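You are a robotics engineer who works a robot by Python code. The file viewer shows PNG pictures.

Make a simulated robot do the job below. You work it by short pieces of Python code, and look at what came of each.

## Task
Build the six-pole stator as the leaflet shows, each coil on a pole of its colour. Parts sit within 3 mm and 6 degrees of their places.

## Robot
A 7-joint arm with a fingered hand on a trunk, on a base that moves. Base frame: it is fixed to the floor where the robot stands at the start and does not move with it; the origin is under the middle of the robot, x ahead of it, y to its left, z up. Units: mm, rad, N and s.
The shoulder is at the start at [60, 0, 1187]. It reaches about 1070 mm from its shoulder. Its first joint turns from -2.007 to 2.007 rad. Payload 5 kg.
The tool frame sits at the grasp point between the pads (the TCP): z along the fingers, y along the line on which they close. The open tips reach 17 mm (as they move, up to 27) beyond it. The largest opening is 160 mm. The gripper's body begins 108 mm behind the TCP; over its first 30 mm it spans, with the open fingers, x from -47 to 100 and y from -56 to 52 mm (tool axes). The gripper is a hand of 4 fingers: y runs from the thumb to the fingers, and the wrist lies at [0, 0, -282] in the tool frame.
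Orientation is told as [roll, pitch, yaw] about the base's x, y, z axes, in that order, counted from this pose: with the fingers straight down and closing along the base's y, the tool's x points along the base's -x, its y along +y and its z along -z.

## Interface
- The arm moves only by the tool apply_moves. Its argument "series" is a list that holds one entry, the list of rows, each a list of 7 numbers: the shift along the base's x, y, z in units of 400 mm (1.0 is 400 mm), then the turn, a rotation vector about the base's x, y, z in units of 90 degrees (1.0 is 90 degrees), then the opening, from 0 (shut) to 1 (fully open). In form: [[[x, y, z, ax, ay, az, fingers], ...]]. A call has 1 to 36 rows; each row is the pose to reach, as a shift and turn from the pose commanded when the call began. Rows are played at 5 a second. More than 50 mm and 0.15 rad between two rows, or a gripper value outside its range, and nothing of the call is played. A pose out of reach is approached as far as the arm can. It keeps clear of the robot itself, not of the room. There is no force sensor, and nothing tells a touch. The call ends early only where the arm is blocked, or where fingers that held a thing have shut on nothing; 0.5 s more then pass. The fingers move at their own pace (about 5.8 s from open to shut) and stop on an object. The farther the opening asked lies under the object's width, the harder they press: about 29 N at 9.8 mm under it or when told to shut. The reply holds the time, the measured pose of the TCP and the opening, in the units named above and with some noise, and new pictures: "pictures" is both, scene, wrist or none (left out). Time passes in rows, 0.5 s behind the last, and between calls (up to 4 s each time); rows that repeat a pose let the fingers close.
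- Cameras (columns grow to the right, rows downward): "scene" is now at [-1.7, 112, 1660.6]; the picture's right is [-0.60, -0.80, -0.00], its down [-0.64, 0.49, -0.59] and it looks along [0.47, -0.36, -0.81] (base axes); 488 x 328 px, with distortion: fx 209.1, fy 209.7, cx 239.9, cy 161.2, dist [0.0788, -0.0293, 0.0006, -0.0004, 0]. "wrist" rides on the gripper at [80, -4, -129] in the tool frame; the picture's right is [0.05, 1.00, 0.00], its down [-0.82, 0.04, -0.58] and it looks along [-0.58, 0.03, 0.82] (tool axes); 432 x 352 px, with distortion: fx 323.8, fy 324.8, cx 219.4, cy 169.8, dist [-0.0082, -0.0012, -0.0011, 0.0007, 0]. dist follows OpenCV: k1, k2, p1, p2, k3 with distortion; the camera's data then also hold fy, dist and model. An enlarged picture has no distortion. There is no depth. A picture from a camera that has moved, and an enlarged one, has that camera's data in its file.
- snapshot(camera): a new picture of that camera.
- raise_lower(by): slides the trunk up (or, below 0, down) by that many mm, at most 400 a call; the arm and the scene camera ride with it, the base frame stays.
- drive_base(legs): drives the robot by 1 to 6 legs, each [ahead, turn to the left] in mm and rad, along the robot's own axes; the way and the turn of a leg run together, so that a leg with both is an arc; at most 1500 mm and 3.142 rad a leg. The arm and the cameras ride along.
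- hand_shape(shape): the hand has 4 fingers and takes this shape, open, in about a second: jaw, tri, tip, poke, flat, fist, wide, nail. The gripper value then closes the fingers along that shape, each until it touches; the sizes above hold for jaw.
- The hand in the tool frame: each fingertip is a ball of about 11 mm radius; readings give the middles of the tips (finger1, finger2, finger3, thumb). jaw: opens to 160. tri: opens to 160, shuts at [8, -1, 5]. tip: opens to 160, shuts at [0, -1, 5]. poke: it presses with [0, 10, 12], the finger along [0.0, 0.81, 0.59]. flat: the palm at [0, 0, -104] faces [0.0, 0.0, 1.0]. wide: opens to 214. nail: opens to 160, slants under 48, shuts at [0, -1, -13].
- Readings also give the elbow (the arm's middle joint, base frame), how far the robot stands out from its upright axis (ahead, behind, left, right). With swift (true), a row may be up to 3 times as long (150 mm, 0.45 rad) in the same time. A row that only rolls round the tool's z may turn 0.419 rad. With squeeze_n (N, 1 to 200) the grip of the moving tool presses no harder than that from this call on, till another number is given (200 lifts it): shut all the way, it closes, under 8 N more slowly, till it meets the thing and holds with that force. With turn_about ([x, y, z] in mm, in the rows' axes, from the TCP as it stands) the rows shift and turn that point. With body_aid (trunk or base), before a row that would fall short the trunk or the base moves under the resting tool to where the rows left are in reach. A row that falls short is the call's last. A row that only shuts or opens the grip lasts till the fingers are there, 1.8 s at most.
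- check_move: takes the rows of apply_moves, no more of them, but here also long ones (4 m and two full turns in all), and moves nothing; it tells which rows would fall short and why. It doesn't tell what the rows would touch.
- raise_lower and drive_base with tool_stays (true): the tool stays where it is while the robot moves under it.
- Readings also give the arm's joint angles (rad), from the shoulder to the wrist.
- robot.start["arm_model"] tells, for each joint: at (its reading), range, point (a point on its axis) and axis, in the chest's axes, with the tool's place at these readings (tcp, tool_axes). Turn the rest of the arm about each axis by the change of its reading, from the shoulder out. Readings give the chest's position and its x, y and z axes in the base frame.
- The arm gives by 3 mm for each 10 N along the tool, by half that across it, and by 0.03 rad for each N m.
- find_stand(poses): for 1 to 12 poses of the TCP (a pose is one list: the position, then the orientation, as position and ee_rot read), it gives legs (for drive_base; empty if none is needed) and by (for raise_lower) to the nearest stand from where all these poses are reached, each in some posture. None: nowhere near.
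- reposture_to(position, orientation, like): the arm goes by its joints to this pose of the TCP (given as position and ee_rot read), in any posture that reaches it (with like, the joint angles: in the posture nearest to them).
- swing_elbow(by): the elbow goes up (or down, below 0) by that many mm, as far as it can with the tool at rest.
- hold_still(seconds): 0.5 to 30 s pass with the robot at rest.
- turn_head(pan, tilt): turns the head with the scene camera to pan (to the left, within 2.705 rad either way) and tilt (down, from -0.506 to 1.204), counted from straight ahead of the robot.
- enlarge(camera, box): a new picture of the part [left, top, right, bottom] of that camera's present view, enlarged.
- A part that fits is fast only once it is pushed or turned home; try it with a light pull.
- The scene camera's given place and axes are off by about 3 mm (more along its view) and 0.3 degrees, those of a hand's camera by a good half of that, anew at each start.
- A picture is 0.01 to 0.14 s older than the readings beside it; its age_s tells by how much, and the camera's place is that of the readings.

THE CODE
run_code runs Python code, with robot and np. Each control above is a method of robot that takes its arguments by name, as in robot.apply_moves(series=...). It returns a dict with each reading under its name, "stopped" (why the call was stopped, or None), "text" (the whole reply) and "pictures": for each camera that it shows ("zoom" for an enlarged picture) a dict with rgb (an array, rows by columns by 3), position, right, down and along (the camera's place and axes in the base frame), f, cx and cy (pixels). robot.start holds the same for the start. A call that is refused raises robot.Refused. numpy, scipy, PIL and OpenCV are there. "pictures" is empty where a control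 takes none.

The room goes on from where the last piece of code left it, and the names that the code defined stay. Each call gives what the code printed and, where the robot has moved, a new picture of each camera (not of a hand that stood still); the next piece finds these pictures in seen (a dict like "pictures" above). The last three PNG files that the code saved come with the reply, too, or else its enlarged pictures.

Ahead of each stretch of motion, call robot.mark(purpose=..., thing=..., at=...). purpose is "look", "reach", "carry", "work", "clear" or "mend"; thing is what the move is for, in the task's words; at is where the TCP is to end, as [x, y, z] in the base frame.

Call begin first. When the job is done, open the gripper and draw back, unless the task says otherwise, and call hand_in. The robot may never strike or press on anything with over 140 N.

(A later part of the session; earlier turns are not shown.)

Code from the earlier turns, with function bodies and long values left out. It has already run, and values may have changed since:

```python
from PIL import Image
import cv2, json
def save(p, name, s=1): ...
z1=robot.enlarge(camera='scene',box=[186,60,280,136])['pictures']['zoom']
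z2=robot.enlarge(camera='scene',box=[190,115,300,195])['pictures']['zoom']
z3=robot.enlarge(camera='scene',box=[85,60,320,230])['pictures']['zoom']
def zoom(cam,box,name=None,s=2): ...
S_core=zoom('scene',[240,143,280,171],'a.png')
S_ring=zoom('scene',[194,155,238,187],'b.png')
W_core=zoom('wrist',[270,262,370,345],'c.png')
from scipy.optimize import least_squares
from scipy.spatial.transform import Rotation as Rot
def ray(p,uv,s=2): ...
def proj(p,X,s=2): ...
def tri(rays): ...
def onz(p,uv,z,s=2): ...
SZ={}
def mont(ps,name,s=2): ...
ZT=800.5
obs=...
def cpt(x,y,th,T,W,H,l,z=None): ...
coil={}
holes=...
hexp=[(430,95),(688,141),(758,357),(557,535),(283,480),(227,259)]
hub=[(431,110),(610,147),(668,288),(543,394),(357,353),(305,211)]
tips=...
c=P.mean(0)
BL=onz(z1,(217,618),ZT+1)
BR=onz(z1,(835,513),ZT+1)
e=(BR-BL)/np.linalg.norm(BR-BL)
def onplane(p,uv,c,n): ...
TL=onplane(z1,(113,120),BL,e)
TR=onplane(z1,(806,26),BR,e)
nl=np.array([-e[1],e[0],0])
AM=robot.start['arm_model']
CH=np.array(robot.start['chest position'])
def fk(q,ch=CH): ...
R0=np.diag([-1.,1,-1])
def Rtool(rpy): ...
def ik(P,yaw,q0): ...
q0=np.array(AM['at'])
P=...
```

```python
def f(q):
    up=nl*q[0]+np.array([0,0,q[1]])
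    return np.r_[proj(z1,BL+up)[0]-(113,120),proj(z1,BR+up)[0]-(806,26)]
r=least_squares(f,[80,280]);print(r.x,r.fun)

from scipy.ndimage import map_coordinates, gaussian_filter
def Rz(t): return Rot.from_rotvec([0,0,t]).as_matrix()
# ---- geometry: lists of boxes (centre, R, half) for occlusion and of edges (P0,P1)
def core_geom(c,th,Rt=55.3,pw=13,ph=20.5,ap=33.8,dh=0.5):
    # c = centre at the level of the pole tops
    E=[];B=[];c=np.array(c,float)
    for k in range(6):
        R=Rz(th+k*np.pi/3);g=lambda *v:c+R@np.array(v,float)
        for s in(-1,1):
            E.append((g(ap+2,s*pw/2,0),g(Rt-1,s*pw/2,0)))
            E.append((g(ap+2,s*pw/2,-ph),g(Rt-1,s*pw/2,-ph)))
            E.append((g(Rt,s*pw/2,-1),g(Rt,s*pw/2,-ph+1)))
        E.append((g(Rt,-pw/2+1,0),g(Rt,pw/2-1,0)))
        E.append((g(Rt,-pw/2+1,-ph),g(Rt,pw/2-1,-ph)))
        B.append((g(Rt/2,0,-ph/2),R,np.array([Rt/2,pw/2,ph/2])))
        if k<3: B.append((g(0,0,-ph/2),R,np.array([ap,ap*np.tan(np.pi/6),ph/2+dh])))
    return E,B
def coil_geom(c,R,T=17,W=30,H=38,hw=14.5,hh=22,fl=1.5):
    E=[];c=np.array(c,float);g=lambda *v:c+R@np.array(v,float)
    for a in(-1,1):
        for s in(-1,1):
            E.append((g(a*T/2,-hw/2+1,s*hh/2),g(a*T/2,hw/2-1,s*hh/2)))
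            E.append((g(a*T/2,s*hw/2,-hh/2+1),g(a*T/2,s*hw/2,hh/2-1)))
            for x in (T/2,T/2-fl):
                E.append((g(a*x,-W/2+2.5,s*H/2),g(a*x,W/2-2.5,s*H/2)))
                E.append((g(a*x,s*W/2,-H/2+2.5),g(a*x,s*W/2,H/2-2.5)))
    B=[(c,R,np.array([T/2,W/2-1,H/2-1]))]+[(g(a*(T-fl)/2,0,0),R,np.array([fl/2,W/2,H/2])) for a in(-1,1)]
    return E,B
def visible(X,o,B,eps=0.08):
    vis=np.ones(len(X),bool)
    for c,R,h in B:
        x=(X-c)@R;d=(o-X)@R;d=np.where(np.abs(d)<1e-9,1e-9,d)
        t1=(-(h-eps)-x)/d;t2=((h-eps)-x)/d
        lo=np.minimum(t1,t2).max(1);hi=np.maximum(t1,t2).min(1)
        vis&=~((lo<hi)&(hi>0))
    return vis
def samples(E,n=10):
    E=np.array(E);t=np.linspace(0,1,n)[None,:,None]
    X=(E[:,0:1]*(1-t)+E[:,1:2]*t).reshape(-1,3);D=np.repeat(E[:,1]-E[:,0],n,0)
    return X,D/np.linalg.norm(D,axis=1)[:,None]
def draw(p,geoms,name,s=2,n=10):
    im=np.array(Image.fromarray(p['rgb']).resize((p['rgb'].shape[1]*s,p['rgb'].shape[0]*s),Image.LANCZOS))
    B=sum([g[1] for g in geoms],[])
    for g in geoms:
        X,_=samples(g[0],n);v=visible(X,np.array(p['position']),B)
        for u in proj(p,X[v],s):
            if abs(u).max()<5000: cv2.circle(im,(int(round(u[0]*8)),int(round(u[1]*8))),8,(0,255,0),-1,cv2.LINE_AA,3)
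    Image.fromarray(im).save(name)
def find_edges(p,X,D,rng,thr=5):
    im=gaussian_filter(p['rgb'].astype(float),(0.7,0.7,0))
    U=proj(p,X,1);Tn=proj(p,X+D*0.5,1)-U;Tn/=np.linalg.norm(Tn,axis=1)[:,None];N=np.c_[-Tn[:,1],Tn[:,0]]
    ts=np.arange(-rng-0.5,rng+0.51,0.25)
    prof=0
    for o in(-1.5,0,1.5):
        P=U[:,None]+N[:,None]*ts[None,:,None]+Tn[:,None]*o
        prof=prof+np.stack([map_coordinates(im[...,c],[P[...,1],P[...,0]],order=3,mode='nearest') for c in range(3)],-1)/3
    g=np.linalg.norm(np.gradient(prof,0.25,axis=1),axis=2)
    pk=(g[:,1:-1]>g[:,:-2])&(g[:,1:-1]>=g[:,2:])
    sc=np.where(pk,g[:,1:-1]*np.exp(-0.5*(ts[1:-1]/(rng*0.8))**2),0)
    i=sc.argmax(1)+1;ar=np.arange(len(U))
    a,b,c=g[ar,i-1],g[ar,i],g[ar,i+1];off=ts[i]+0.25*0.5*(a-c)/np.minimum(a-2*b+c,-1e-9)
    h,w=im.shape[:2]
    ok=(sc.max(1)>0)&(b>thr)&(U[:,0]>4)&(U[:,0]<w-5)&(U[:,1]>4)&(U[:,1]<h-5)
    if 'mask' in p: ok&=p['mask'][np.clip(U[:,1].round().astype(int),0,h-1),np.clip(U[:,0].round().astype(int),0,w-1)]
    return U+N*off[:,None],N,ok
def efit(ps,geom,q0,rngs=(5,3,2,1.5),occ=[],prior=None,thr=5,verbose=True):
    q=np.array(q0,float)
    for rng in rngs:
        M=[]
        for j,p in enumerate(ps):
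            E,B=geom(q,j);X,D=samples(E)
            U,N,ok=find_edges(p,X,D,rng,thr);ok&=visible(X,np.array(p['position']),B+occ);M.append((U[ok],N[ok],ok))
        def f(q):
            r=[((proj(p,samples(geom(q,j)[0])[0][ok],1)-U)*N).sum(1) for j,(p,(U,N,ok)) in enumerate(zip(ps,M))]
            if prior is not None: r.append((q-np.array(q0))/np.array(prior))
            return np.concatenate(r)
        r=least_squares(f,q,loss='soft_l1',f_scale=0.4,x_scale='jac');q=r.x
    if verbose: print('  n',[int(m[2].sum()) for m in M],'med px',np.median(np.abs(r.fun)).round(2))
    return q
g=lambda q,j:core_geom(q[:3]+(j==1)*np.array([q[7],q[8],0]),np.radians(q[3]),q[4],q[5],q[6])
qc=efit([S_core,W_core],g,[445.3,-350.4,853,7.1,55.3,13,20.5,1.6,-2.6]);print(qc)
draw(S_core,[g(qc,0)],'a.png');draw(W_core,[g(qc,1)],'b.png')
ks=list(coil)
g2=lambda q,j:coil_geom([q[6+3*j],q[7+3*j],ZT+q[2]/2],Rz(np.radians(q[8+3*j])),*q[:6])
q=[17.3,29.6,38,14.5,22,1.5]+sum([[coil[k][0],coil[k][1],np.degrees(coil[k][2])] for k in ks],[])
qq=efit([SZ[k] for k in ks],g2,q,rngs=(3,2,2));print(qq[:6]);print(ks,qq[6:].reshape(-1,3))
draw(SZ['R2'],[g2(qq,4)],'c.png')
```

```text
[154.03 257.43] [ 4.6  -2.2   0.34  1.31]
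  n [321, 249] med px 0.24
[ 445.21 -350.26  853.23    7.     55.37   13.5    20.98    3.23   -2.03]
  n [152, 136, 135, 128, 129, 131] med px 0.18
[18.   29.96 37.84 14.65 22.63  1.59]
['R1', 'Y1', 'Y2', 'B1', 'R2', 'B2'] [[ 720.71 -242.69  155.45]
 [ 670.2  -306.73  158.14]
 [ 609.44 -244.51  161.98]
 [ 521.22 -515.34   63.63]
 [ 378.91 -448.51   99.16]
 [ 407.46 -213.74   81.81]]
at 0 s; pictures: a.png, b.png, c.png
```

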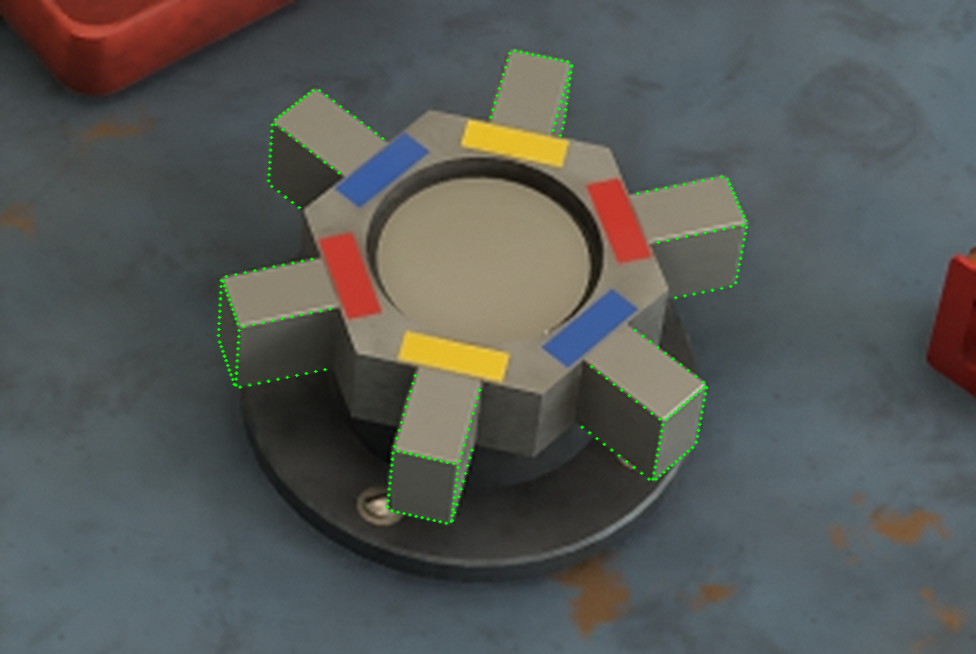

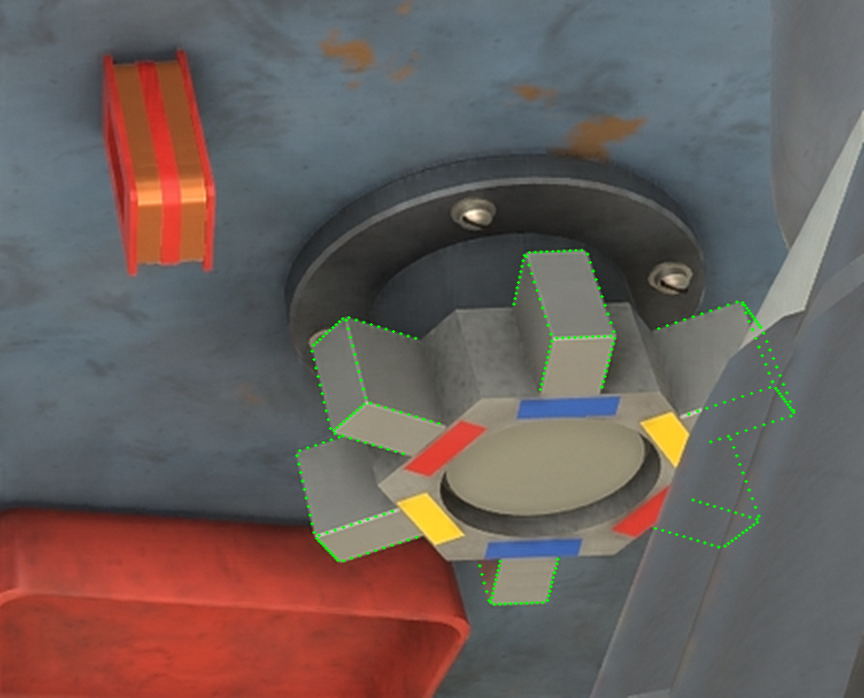

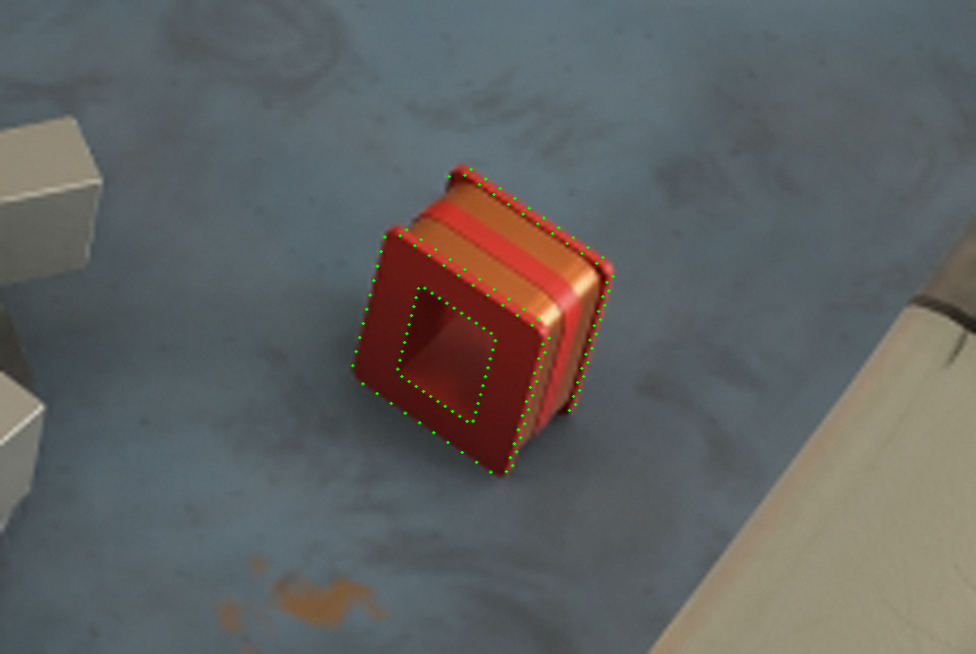

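```python
from scipy.interpolate import PchipInterpolator
coilS={k:qq[6:].reshape(-1,3)[i].copy() for i,k in enumerate(ks)}
rs=[robot.snapshot(camera='wrist') for i in range(8)]
print(rs[0].keys())
print(np.array([np.r_[r['pictures']['wrist']['position'],np.array(r['pictures']['wrist']['along'])*100] for r in rs]))
if 'position' in rs[0]: print(np.array([np.r_[r['position'],r['ee_rot'],r['clock']] for r in rs]))
CMD={'p':np.array([-48.5,-598.5,1064.0]),'yaw':0.0,'g':160.0}
LOG=[]
def rows_for(poses):
    return [[*((np.array(p[:3])-CMD['p'])/400),0,0,(p[3]-CMD['yaw'])/90,float(np.clip(p[4]/160,0,1))] for p in poses]
def path(wps,v=40,w=7.5,gv=5.5,nmin=2,ease=True):
    W=np.array([[*CMD['p'],CMD['yaw'],CMD['g']]]+[list(x) for x in wps],float)
    d=np.diff(W,axis=0);L=np.maximum.reduce([np.linalg.norm(d[:,:3],axis=1)/v,abs(d[:,3])/w,abs(d[:,4])/gv,np.full(len(d),0.3)])
    s=np.r_[0,np.cumsum(L)];f=PchipInterpolator(s,W)
    n=max(nmin,int(np.ceil(s[-1]))+(2 if ease else 0))
    while True:
        sp=np.ones(n)
        if ease and n>4: sp[0]=sp[-1]=0.33;sp[1]=sp[-2]=0.67
        P=f(np.cumsum(sp)/sp.sum()*s[-1]);dd=np.diff(np.vstack([W[0],P]),axis=0)
        if np.linalg.norm(dd[:,:3],axis=1).max()<49 and abs(dd[:,3]).max()<8.5: return P
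        n+=1
def show(r):
    print('t',r['clock'],'pos',r['position'],'cmd',CMD['p'],'rot',np.degrees(r['ee_rot']),'yaw',round(CMD['yaw'],2),'gap',r['finger_gap'],'stopped',r['stopped']);print('  tips',r['fingertips'],'q',r['joint angles'])
def play(P,**kw):
    P=np.array(P,float)
    for i in range(0,len(P),36):
        c=P[i:i+36]
        r=robot.apply_moves(series=[[[float(x) for x in row] for row in rows_for(c)]],**kw)
        CMD.update(p=c[-1,:3].copy(),yaw=c[-1,3],g=c[-1,4]);LOG.append((dict(CMD),r))
        if r['stopped']: print(r['text']);show(r);raise RuntimeError('stopped')
    show(r);return r
def check(P): print(robot.check_move(series=[[[float(x) for x in row] for row in rows_for(P[:36])]])['text'])
P=path([[200,-540,1030,50,110],[380,-449.5,890,99.2,56]]);print(len(P));check(P)
```

```text
dict_keys(['stopped', 'text', 'taken', 'pictures'])
[[-129.4  -601.9  1193.5    57.73    2.96  -81.6 ]
 [-129.4  -601.9  1193.5    57.73    2.96  -81.6 ]
 [-129.4  -601.9  1193.5    57.73    2.96  -81.6 ]
 [-129.4  -601.9  1193.5    57.73    2.96  -81.6 ]
 [-129.4  -601.9  1193.5    57.73    2.96  -81.6 ]
 [-129.4  -601.9  1193.5    57.73    2.96  -81.6 ]
 [-129.4  -601.9  1193.5    57.73    2.96  -81.6 ]
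 [-129.4  -601.9  1193.5    57.73    2.96  -81.6 ]]
21
every row is in reach
fingertips at the last pose, as now bent (base frame): [[296.0, -493.0, 883.0], [291.0, -464.0, 883.0], [287.0, -434.0, 883.0], [471.0, -434.0, 886.0]]
at 0 s; pictures: scene, wrist
```

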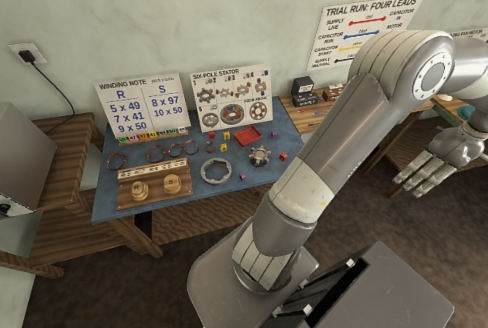

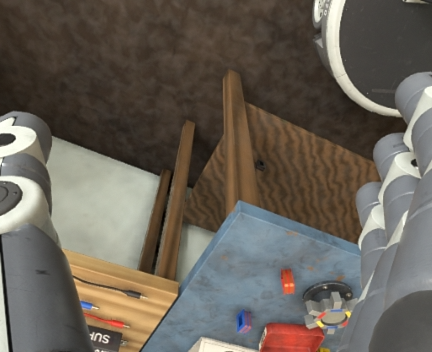

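```python
robot.mark(purpose='reach',thing='red coil',at=[380,-449.5,825])
r=robot.hand_shape(shape='tip');show(r)
r=play(P)
```

```text
t 0.9 pos [-48.5, -598.6, 1064.0] cmd [ -48.5 -598.5 1064. ] rot [0. 0. 0.] yaw 0.0 gap 160.0 stopped None
  tips [[30.4, 123.5, -13.2], [0.5, 89.9, 7.3], [-30.5, 123.9, -13.5], [0.3, -93.2, 3.5]] q [1.333, 0.641, -0.613, 1.484, 0.009, 1.344, 2.318]
t 5.6 pos [381.1, -448.1, 890.1] cmd [ 380.  -449.5  890. ] rot [ 0.    0.29 99.41] yaw 99.2 gap 52.4 stopped None
  tips [[29.9, 121.5, -11.5], [-0.5, 35.8, 5.8], [-30.1, 120.6, -10.5], [0.3, -39.0, 3.5]] q [0.869, 0.698, -0.101, 1.785, -0.094, 0.764, 1.751]
at 6 s; pictures: scene, wrist
```

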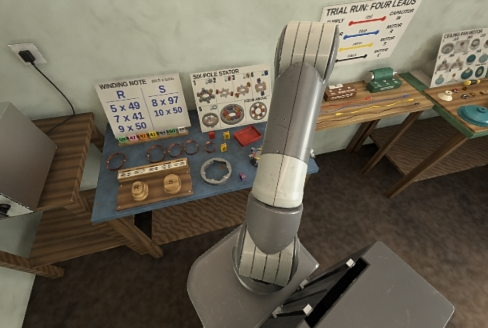

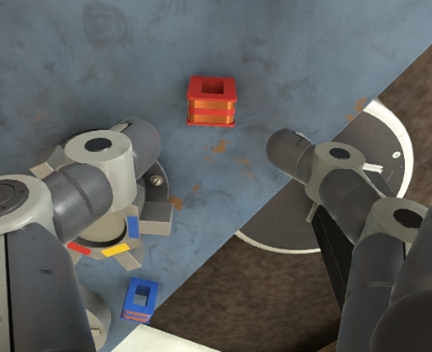

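```python
def wbox(X,m=8,cam=None):
    p=cam or robot.snapshot(camera='wrist')['pictures']['wrist']
    U=proj(p,X,1);lo=U.min(0)-m;hi=U.max(0)+m
    return [int(max(0,lo[0])),int(max(0,lo[1])),int(min(431,hi[0])),int(min(351,hi[1]))]
def wzoom(geoms,m=10):
    X=np.vstack([samples(g[0],2)[0] for g in geoms])
    p=zoom('wrist',wbox(X,m));p['cmd']=dict(CMD);p['read']=LOG[-1][1];return p
CD=dict(T=18,W=30,H=38,hw=14.65,hh=22.6,fl=1.5)
def cg(q,j=0):
    R=Rot.from_euler('ZYX',[q[3],q[4] if len(q)>4 else 0,q[5] if len(q)>5 else 0],degrees=True).as_matrix()
    return coil_geom(q[:3],R,**CD)
KD=dict(Rt=55.4,pw=13.5,ph=21)
kg=lambda q,j=0:core_geom(q[:3],np.radians(q[3]),**KD)
A1=wzoom([cg([380,-449.5,819.5,99.2])],14);A2=wzoom([kg([446.5,-351.5,853,7])],6);A3=wzoom([cg([408.5,-215,819.5,81.8])],14)
q1=efit([A1],cg,[380,-449.5,819.5,99.2],rngs=(20,12,8,4,2));print(q1)
q3=efit([A3],cg,[408.5,-215,819.5,81.8],rngs=(20,12,8,4,2));print(q3)
q2=efit([A2],kg,[446.5,-351.5,853,7],rngs=(8,5,3,2));print(q2)
draw(A1,[cg(q1)],'a.png');draw(A2,[kg(q2)],'b.png');draw(A3,[cg(q3)],'c.png')
print({k:v for k,v in A1.items() if k not in('rgb','read')})
```

```text
n [30] med px 0.2
[ 379.18 -445.39  814.29   83.65]
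  n [80] med px 0.29
[ 406.34 -206.36  816.98   85.44]
  n [73] med px 0.83
[ 445.95 -352.66  855.07    5.45]
{'position': array([ 397.3, -526.5, 1018.6]), 'right': array([-0.98, -0.21, -0.  ]), 'down': array([-0.17,  0.8 ,  0.57]), 'along': array([-0.12,  0.56, -0.82]), 'f': 1436.3, 'cx': 211.1, 'cy': 511.9, 'age_s': 0.028, 'cmd': {'p': array([ 380. , -449.5,  890. ]), 'yaw': np.float64(99.2), 'g': np.float64(56.0)}}
at 6 s; pictures: a.png, b.png, c.png
```

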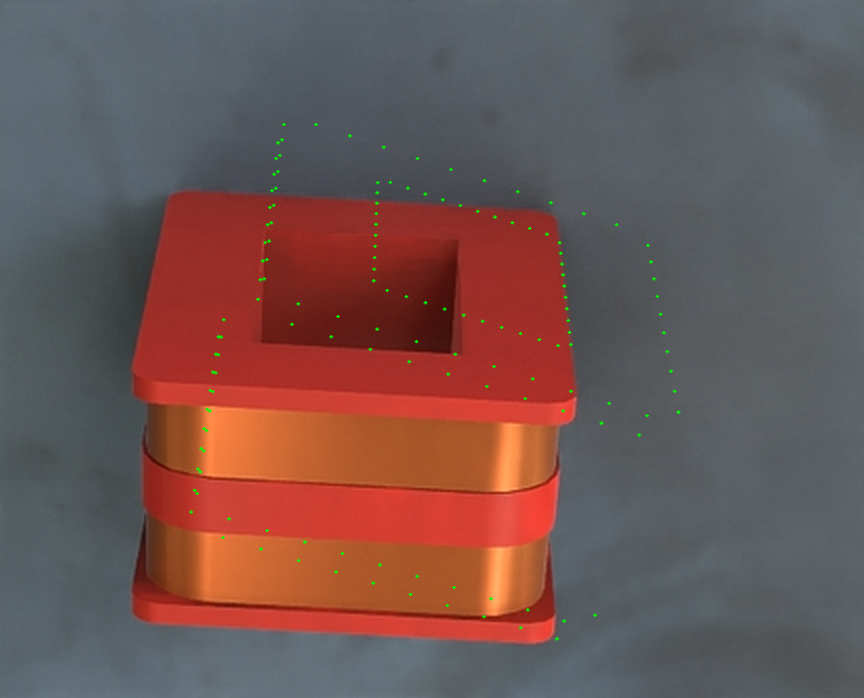

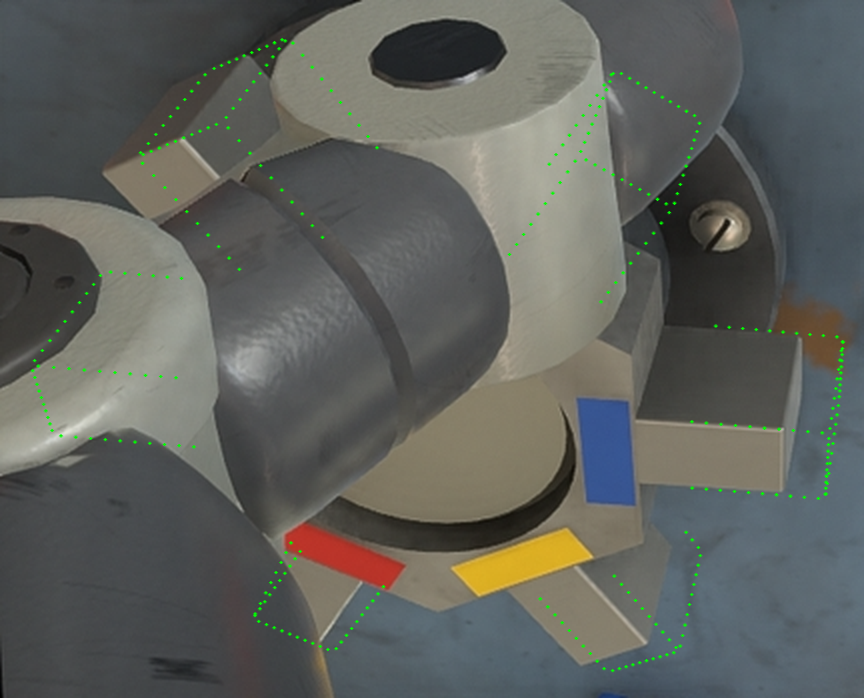

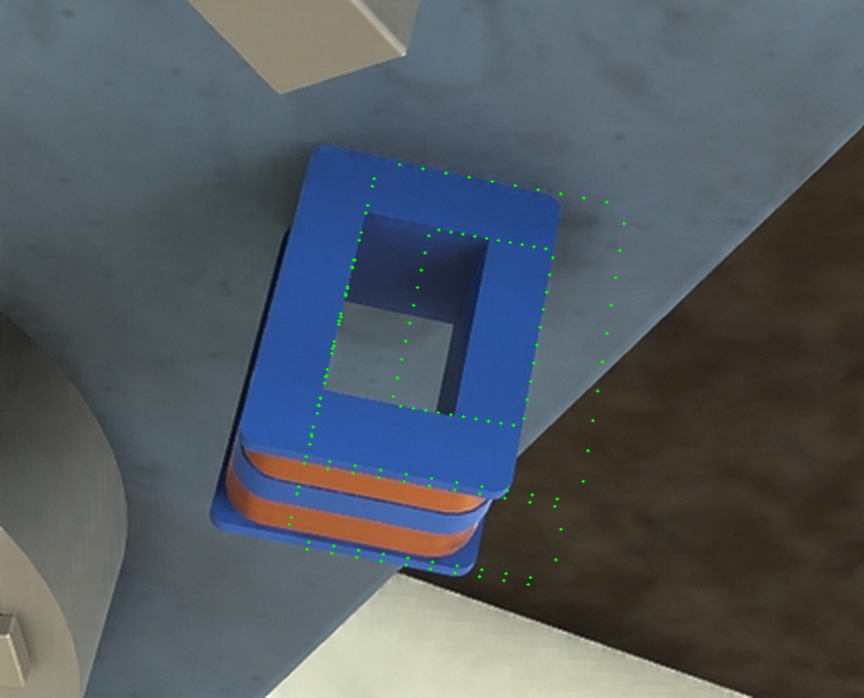

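```python
def coarse(p,geom,q0,span=8,step=0.5,dirs=((1,0,0),(0,1,0)),occ=[],sig=2.0):
    im=gaussian_filter(p['rgb'].astype(float),(sig,sig,0));gy,gx=np.gradient(im,axis=(0,1))
    E,B=geom(np.array(q0,float),0);X,D=samples(E);v=visible(X,np.array(p['position']),B+occ);X=X[v];D=D[v]
    U=proj(p,X,1);Tn=proj(p,X+D*.5,1)-U;Tn/=np.linalg.norm(Tn,axis=1)[:,None];N=np.c_[-Tn[:,1],Tn[:,0]]
    best=(-1,None);h,w=im.shape[:2]
    for a in np.arange(-span,span+.01,step):
        for b in np.arange(-span,span+.01,step):
            d=a*np.array(dirs[0])+b*np.array(dirs[1]);U=proj(p,X+d,1).round().astype(int)
            ok=(U[:,0]>=0)&(U[:,0]<w)&(U[:,1]>=0)&(U[:,1]<h);u=U[ok]
            s=np.sqrt(np.linalg.norm(gx[u[:,1],u[:,0]]*N[ok,0:1]+gy[u[:,1],u[:,0]]*N[ok,1:2],axis=1)).sum()
            if s>best[0]: best=(s,d)
    q=np.array(q0,float);q[:3]+=best[1];return q
q1=efit([A1],cg,coarse(A1,cg,[383,-449.5,819.5,99.2]),rngs=(6,4,3,2));print(q1)
q3=efit([A3],cg,coarse(A3,cg,[411.5,-215,819.5,81.8]),rngs=(6,4,3,2));print(q3)
q2=efit([A2],kg,coarse(A2,kg,[449.5,-351.5,853,7]),rngs=(5,3,2,2));print(q2)
draw(A1,[cg(q1)],'a.png');draw(A2,[kg(q2)],'b.png')
F1=zoom('wrist',[55,100,375,230]);print(F1['rgb'].shape)
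def tipsW(r):
    return np.array(r['position'])+np.array(r['fingertips'])@Rtool(r['ee_rot']).T
def drawtips(p,r,name,s=3):
    im=np.array(Image.fromarray(p['rgb']).resize((p['rgb'].shape[1]*s,p['rgb'].shape[0]*s),Image.LANCZOS))
    for c in tipsW(r)[[1,3]]:
        d=c-p['position'];d/=np.linalg.norm(d);a=np.cross(d,[0,0,1]);a/=np.linalg.norm(a);b=np.cross(d,a)
        for t in np.linspace(0,6.28,60):
            u=proj(p,c+11*(a*np.cos(t)+b*np.sin(t)),s)[0];cv2.circle(im,(int(u[0]),int(u[1])),1,(0,255,0),-1)
    Image.fromarray(im).save(name)
drawtips(F1,LOG[-1][1],'c.png')
```

```text
n [107] med px 0.19
[ 384.58 -442.92  817.84   98.75]
  n [141] med px 0.17
[ 414.52 -208.59  817.77   81.69]
  n [201] med px 0.42
[ 452.2  -346.49  850.57    6.86]
(349, 432, 3)
at 6 s; pictures: a.png, b.png, c.png
```

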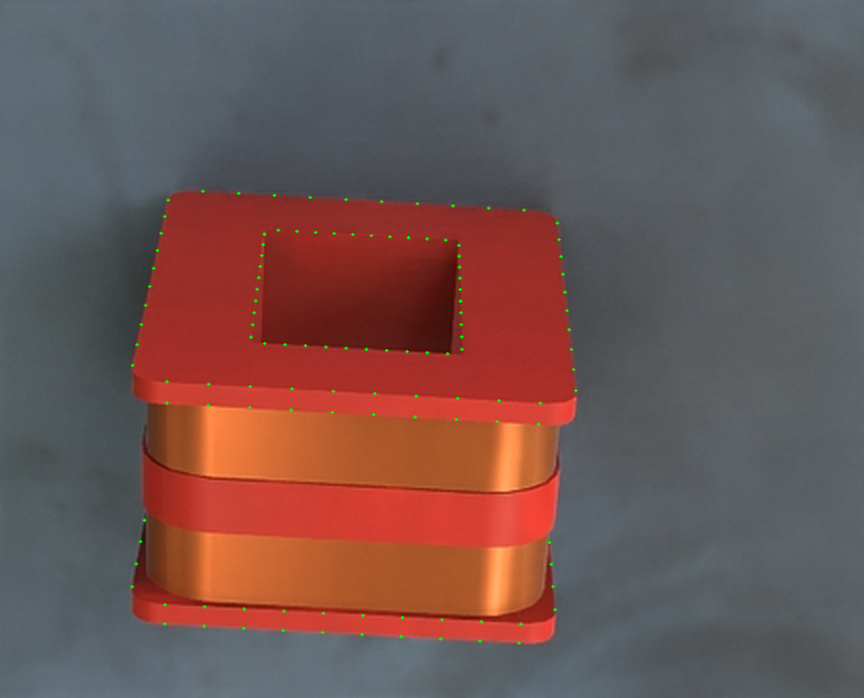

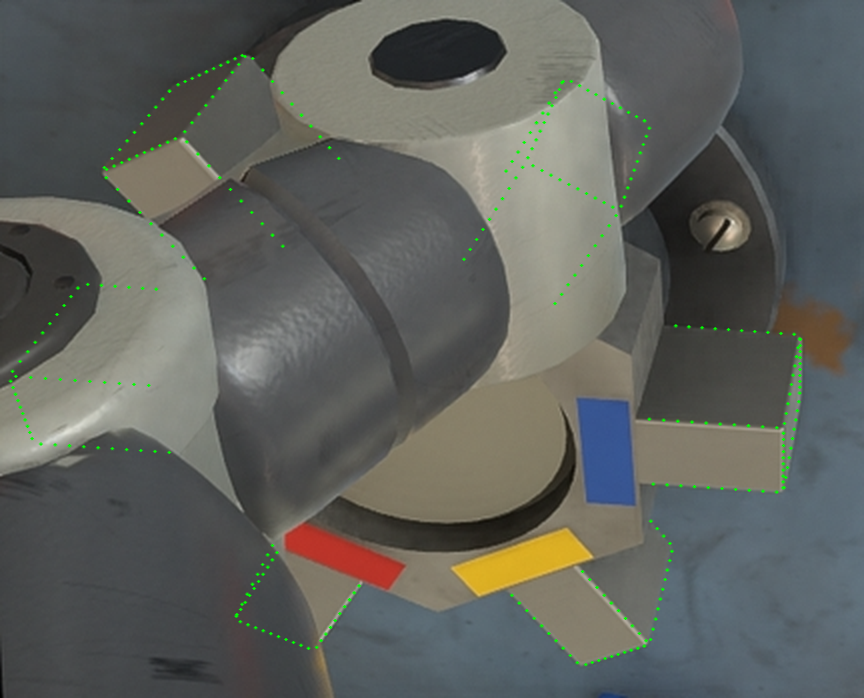

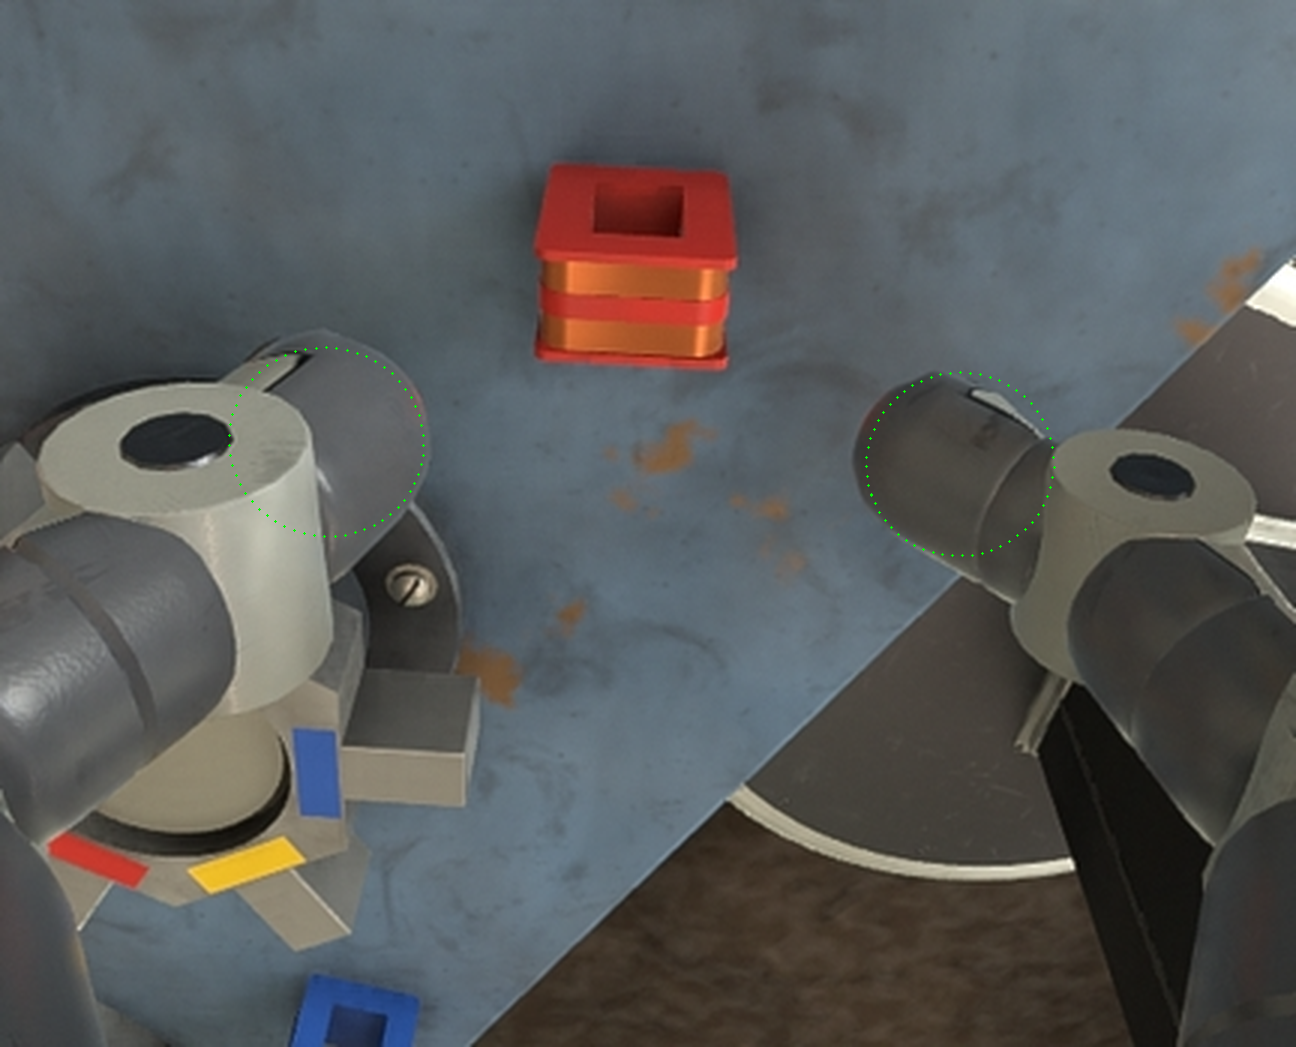

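```python
OBS=[('core',W_core),('R2',A1),('core',A2),('B2',A3)]
robot.mark(purpose='reach',thing='red coil',at=[383,-443,826.7])
r=play(path([[382.4,-444.2,855,98.7,49],[382.3,-444.0,826.7,98.6,43]],v=20))
A4=wzoom([cg(q1)],45)
q4=efit([A4],cg,coarse(A4,cg,q1,span=4),rngs=(4,3,2,2));print(q4)
def intool(X,r=None):
    r=r or LOG[-1][1];return (np.array(X[:3])-np.array(r['position']))@Rtool(r['ee_rot'])
print(intool(q4))
draw(A4,[cg(q4)],'a.png');drawtips(A4,r,'b.png',2)
```

```text
t 7.3 pos [383.3, -443.4, 825.2] cmd [ 382.3 -444.   826.7] rot [ 0.06  0.   98.78] yaw 98.6 gap 44.5 stopped None
  tips [[29.6, 121.9, -11.3], [0.3, 32.3, 5.9], [-29.5, 122.5, -11.4], [-0.3, -33.6, 3.7]] q [0.864, 0.819, -0.098, 1.773, -0.031, 0.644, 1.78]
  n [109] med px 0.14
[ 383.76 -443.39  818.34   99.03]
[ 0.06 -0.47  6.86]
at 7 s; pictures: scene, wrist, a.png, b.png
```

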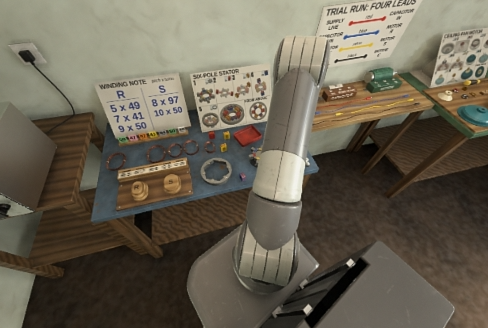

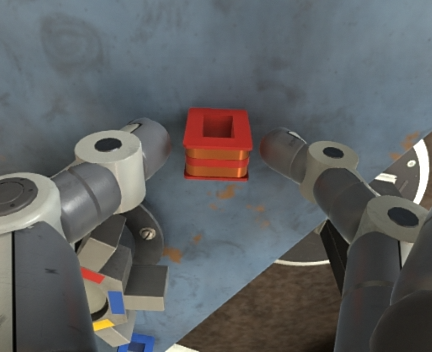

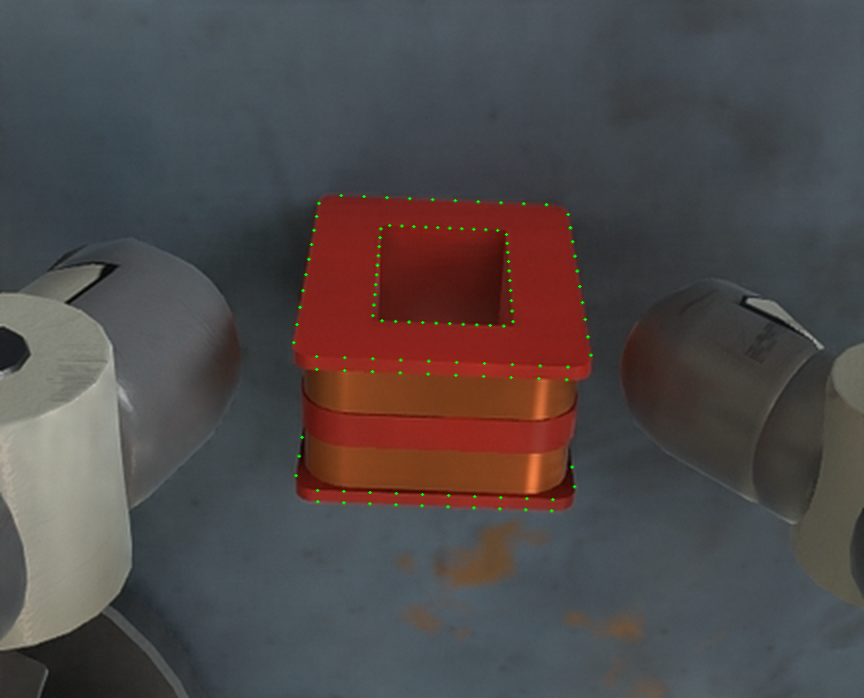

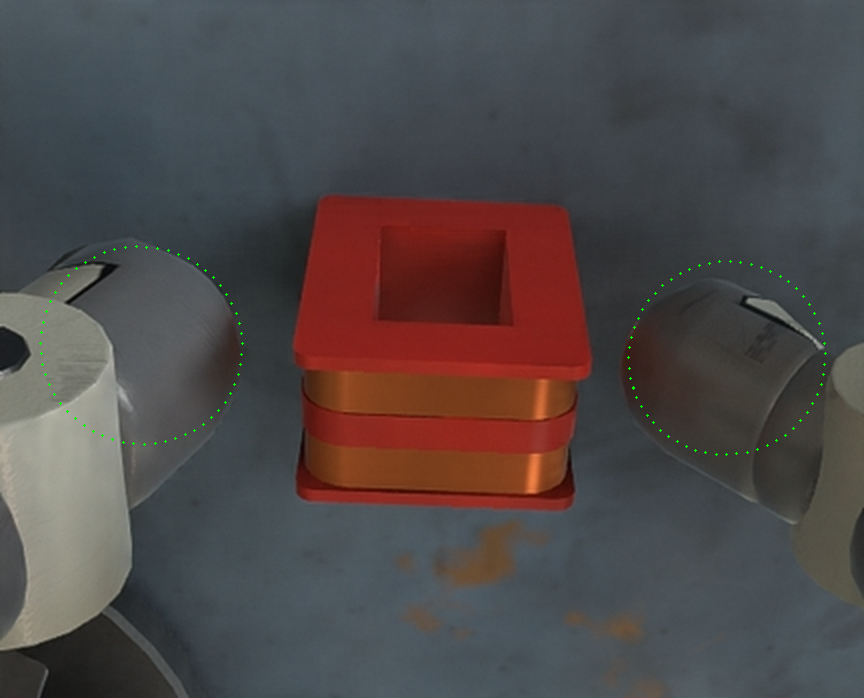

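```python
def here(**k):
    return [k.get('x',CMD['p'][0]),k.get('y',CMD['p'][1]),k.get('z',CMD['p'][2]),k.get('yaw',CMD['yaw']),k.get('g',CMD['g'])]
r=play([here(g=18)],squeeze_n=12)
A5=wzoom([cg(q1)],30)
q5=efit([A5],cg,coarse(A5,cg,np.r_[q4,0,0],span=4),rngs=(6,4,3,2,2));print(q5,intool(q5))
draw(A5,[cg(q5)],'a.png');print(r['text'])
```

```text
t 8.6 pos [383.5, -443.6, 824.7] cmd [ 382.3 -444.   826.7] rot [ 0.06  0.11 98.78] yaw 98.6 gap 26.8 stopped None
  tips [[30.0, 109.5, -2.8], [-0.6, 21.7, 5.7], [-29.4, 109.0, -2.9], [-0.4, -25.7, 4.1]] q [0.864, 0.819, -0.098, 1.773, -0.031, 0.642, 1.78]
  n [111] med px 0.18
[ 385.5  -443.09  818.64   98.79   -0.01    0.16] [-0.21 -2.06  6.06]
clock: 8.6
position: [383.5, -443.6, 824.7]
ee_rot: [0.001, 0.002, 1.724]
finger_gap: 26.8
shape: tip
fingertips: [[30.0, 109.5, -2.8], [-0.6, 21.7, 5.7], [-29.4, 109.0, -2.9], [-0.4, -25.7, 4.1]]
joint angles: [0.864, 0.819, -0.098, 1.773, -0.031, 0.642, 1.78]
elbow: [257.7, -238.2, 1423.1]
joints allow a turn about the tool's z of: [2.269, -5.411]
trunk travel left (down, up): [-796.0, 194.0]
robot x, y, heading: [1.3, 1.4, 0.003]
stands out: [466.0, 302.0, 345.0, 550.0]
chest position: [0.6, -0.1, 1187.2]
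chest axes: [[1.0, 0.0, -0.0001], [0.0, 1.0, 0.0002], [0.0001, -0.0002, 1.0]]
head pan, tilt: [-0.649, 0.939]
at 9 s; pictures: scene, wrist, a.png
```

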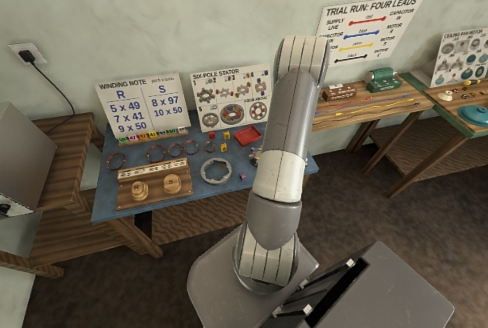

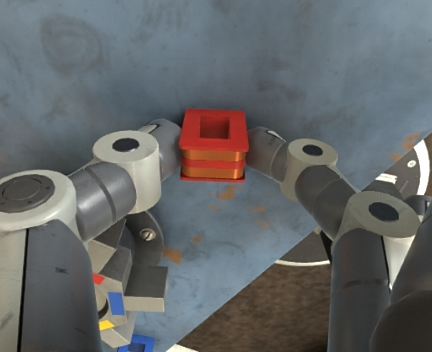

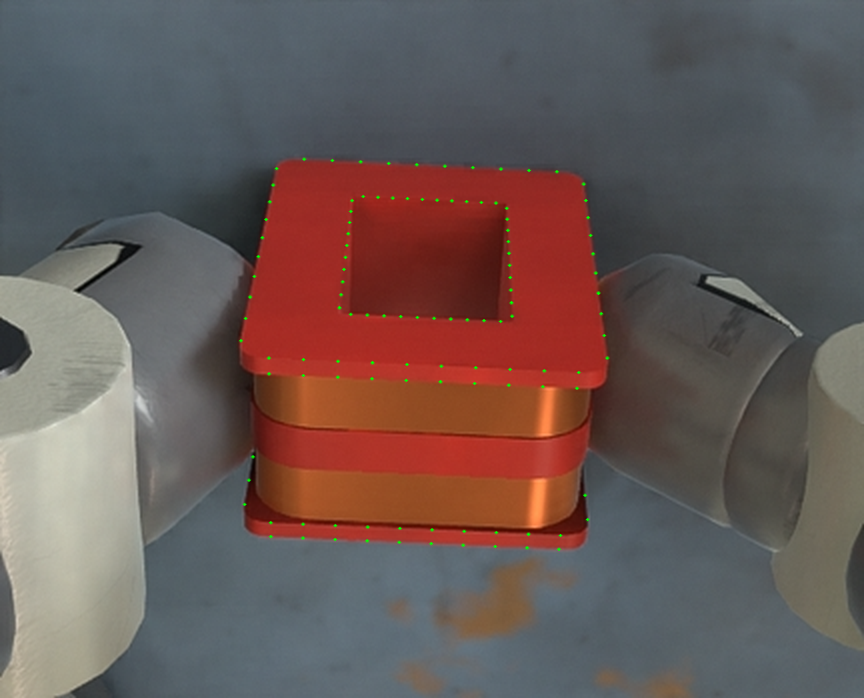

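```python
OBS+=[('R2',A4)]
K=np.array([451.5,-347,852,6.9])
def uv_(deg): return np.array([np.cos(np.radians(deg)),np.sin(np.radians(deg)),0])
def tcp_for(Xc,yaw,off): return np.array(Xc)-Rtool([0,0,np.radians(yaw)])@np.array(off)
def slot(phi,rr): return K[:3]+uv_(phi)*rr-[0,0,10.5]
def err(): return np.array(LOG[-1][1]['position'])-CMD['p']
off=intool(q5);phi=246.9
T=tcp_for(slot(phi,72.5),66.9,off)-np.array([1,0.7,-1])
robot.mark(purpose='carry',thing='red coil',at=list(tcp_for(slot(phi,43),66.9,off)))
r=play(path([[CMD['p'][0]+6,CMD['p'][1]+2,840,93,18],[*T,66.7,18]],v=20,w=6))
def held(off,r=None):
    r=r or LOG[-1][1];return np.array(r['position'])+Rtool(r['ee_rot'])@off
q0=np.r_[held(off),66.9,0,0]
A6=wzoom([cg(q0)],20);A7=wzoom([kg(K)],8)
q6=efit([A6],cg,coarse(A6,cg,q0,span=3),rngs=(6,4,3,2,2));print(q6,intool(q6))
q7=efit([A7],kg,coarse(A7,kg,K,span=4,occ=cg(q6)[1]),rngs=(5,3,2,2),occ=cg(q6)[1]);print(q7)
draw(A6,[cg(q6)],'a.png');draw(A7,[kg(q7),cg(q6)],'b.png')
```

```text
t 10.6 pos [420.8, -413.7, 848.4] cmd [ 420.08 -413.77  848.56] rot [-0.11 -0.06 66.81] yaw 66.7 gap 26.8 stopped None
  tips [[29.5, 95.1, 3.9], [-0.6, 21.7, 5.7], [-30.1, 95.0, 4.2], [-0.4, -25.7, 4.1]] q [0.667, 0.787, -0.237, 1.785, 0.122, 0.698, 2.278]
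  n [115] med px 0.12
[ 422.85 -415.29  841.16   66.87   -0.11   -0.08] [ 0.67 -2.5   7.24]
  n [253] med px 0.32
[ 451.99 -347.79  851.55    7.02]
at 11 s; pictures: scene, wrist, a.png, b.png
```

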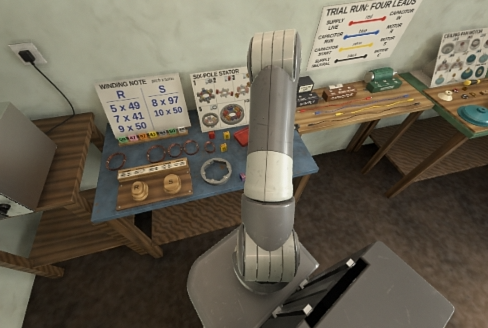

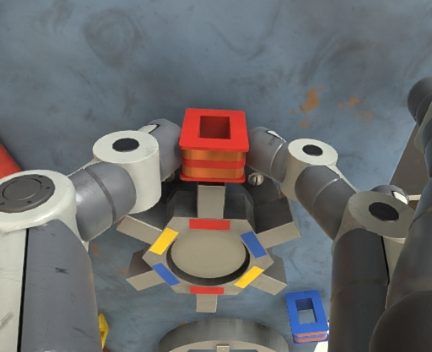

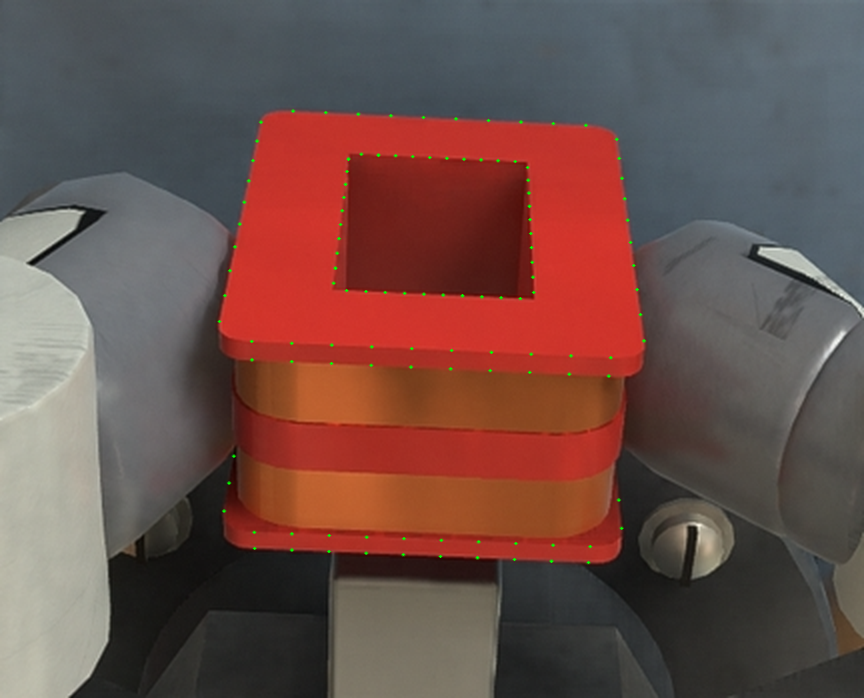

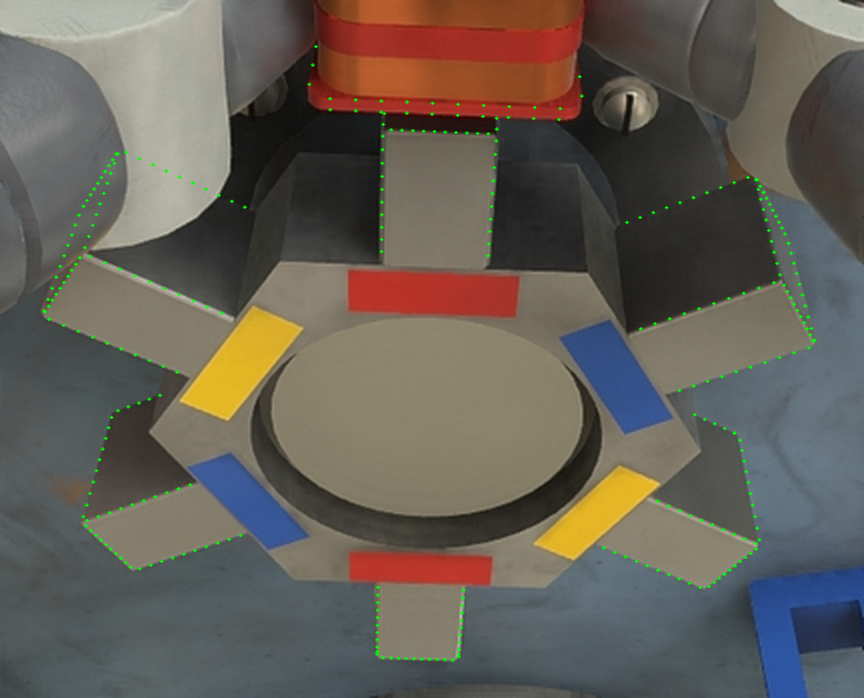

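```python
def core_geom(c,th,Rt=55.4,pw=13.5,ph=21,ap=33.8,dh=0.0,m0=26.3,m1=33.3,mw=21.5,mh=0.3):
    E=[];B=[];c=np.array(c,float)
    for k in range(6):
        R=Rz(th+k*np.pi/3);g=lambda *v:c+R@np.array(v,float);hs=ap*np.tan(np.pi/6)
        for s in(-1,1):
            E.append((g(ap+2,s*pw/2,0),g(Rt-1,s*pw/2,0)))
            E.append((g(ap+2,s*pw/2,-ph),g(Rt-1,s*pw/2,-ph)))
            E.append((g(Rt,s*pw/2,-1),g(Rt,s*pw/2,-ph+1)))
            E.append((g(ap,s*12,dh),g(ap,s*(hs-1),dh)))
            E.append((g(m0+1,s*mw/2,dh+mh),g(m1-1,s*mw/2,dh+mh)))
        E.append((g(m0,-mw/2+1,dh+mh),g(m0,mw/2-1,dh+mh)))
        E.append((g(m1,-pw/2+1,dh+mh),g(m1,pw/2-1,dh+mh)))
        E.append((g(Rt,-pw/2+1,0),g(Rt,pw/2-1,0)))
        E.append((g(Rt,-pw/2+1,-ph),g(Rt,pw/2-1,-ph)))
        B.append((g(Rt/2,0,-ph/2),R,np.array([Rt/2,pw/2,ph/2])))
        if k<3: B.append((g(0,0,-ph/2),R,np.array([ap,hs,ph/2+dh])))
    return E,B
kn=['Rt','pw','ph','ap','dh','m0','m1','mw','mh']
g=lambda q,j:core_geom(q[:3],np.radians(q[3]),55.4,*q[4:])
q=efit([A7],g,np.r_[q7,13.5,21,33.8,0,26.3,33.3,21.5,0.3],rngs=(4,3,2,2),occ=cg(q6)[1]);print(q)
draw(A7,[g(q,0),cg(q6)],'a.png')
KD=dict(zip(kn,np.r_[55.4,q[4:]]))
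# coil dims from close views with W fixed
g=lambda q,j:coil_geom(q[5+6*j:8+6*j],Rot.from_euler('ZYX',q[8+6*j:11+6*j],degrees=True).as_matrix(),q[0],30,*q[1:5])
qd=efit([A1,A3,A4,A5,A6],g,np.r_[18,38,14.65,22.6,1.5,q1,0,0,q3,0,0,q4,0,0,q5,q6],rngs=(3,2,2),thr=2.5);print(qd[:5]);print(qd[5:].reshape(-1,6))
for p in (A1,A4,A5,A6,A7):
    r=p['read'];Rr=Rtool(r['ee_rot']);print(intool(p['position'],r),(p['along']@Rr*100),(p['right']@Rr*100))
# same-picture scale check in the scene and first wrist view
g=lambda q,j:core_geom([q[0],q[1],853],np.radians(q[2]),**{k:v*q[3] for k,v in KD.items()})
print(efit([S_core],g,[445.3,-350.3,7,1],rngs=(3,2,2))*[1,1,1,100])
```

```text
n [611] med px 0.21
[ 452.05 -347.77  851.52    7.02   13.62   20.95   33.93    0.46   25.75   33.24   21.89    0.3 ]
  n [115, 141, 114, 115, 116] med px 0.11
[18.02 37.73 14.57 22.47  1.57]
[[ 384.58 -442.98  818.     98.71    0.16   -0.06]
 [ 414.44 -209.63  818.44   81.83    0.21    0.07]
 [ 383.79 -443.49  818.56   98.93    0.15   -0.13]
 [ 385.52 -443.24  818.94   98.81    0.08    0.17]
 [ 422.8  -415.41  841.4    66.86    0.01   -0.07]]
[  80.64   -3.17 -128.1 ] [-57.63   2.75  81.68] [ 4.84 99.88  0.04]
[  80.49   -3.43 -130.8 ] [-57.6    2.96  81.7 ] [ 5.3  99.86  0.12]
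[  80.63   -3.34 -130.64] [-57.73   2.93  81.61] [ 5.28 99.87  0.16]
[  81.19   -3.44 -129.37] [-57.6    2.7   81.69] [ 5.16 99.86  0.35]
[  81.19   -3.44 -129.37] [-57.6    2.7   81.69] [ 5.16 99.86  0.35]
  n [683] med px 0.17
[ 445.43 -350.36    7.07   99.91]
at 11 s; pictures: a.png
```

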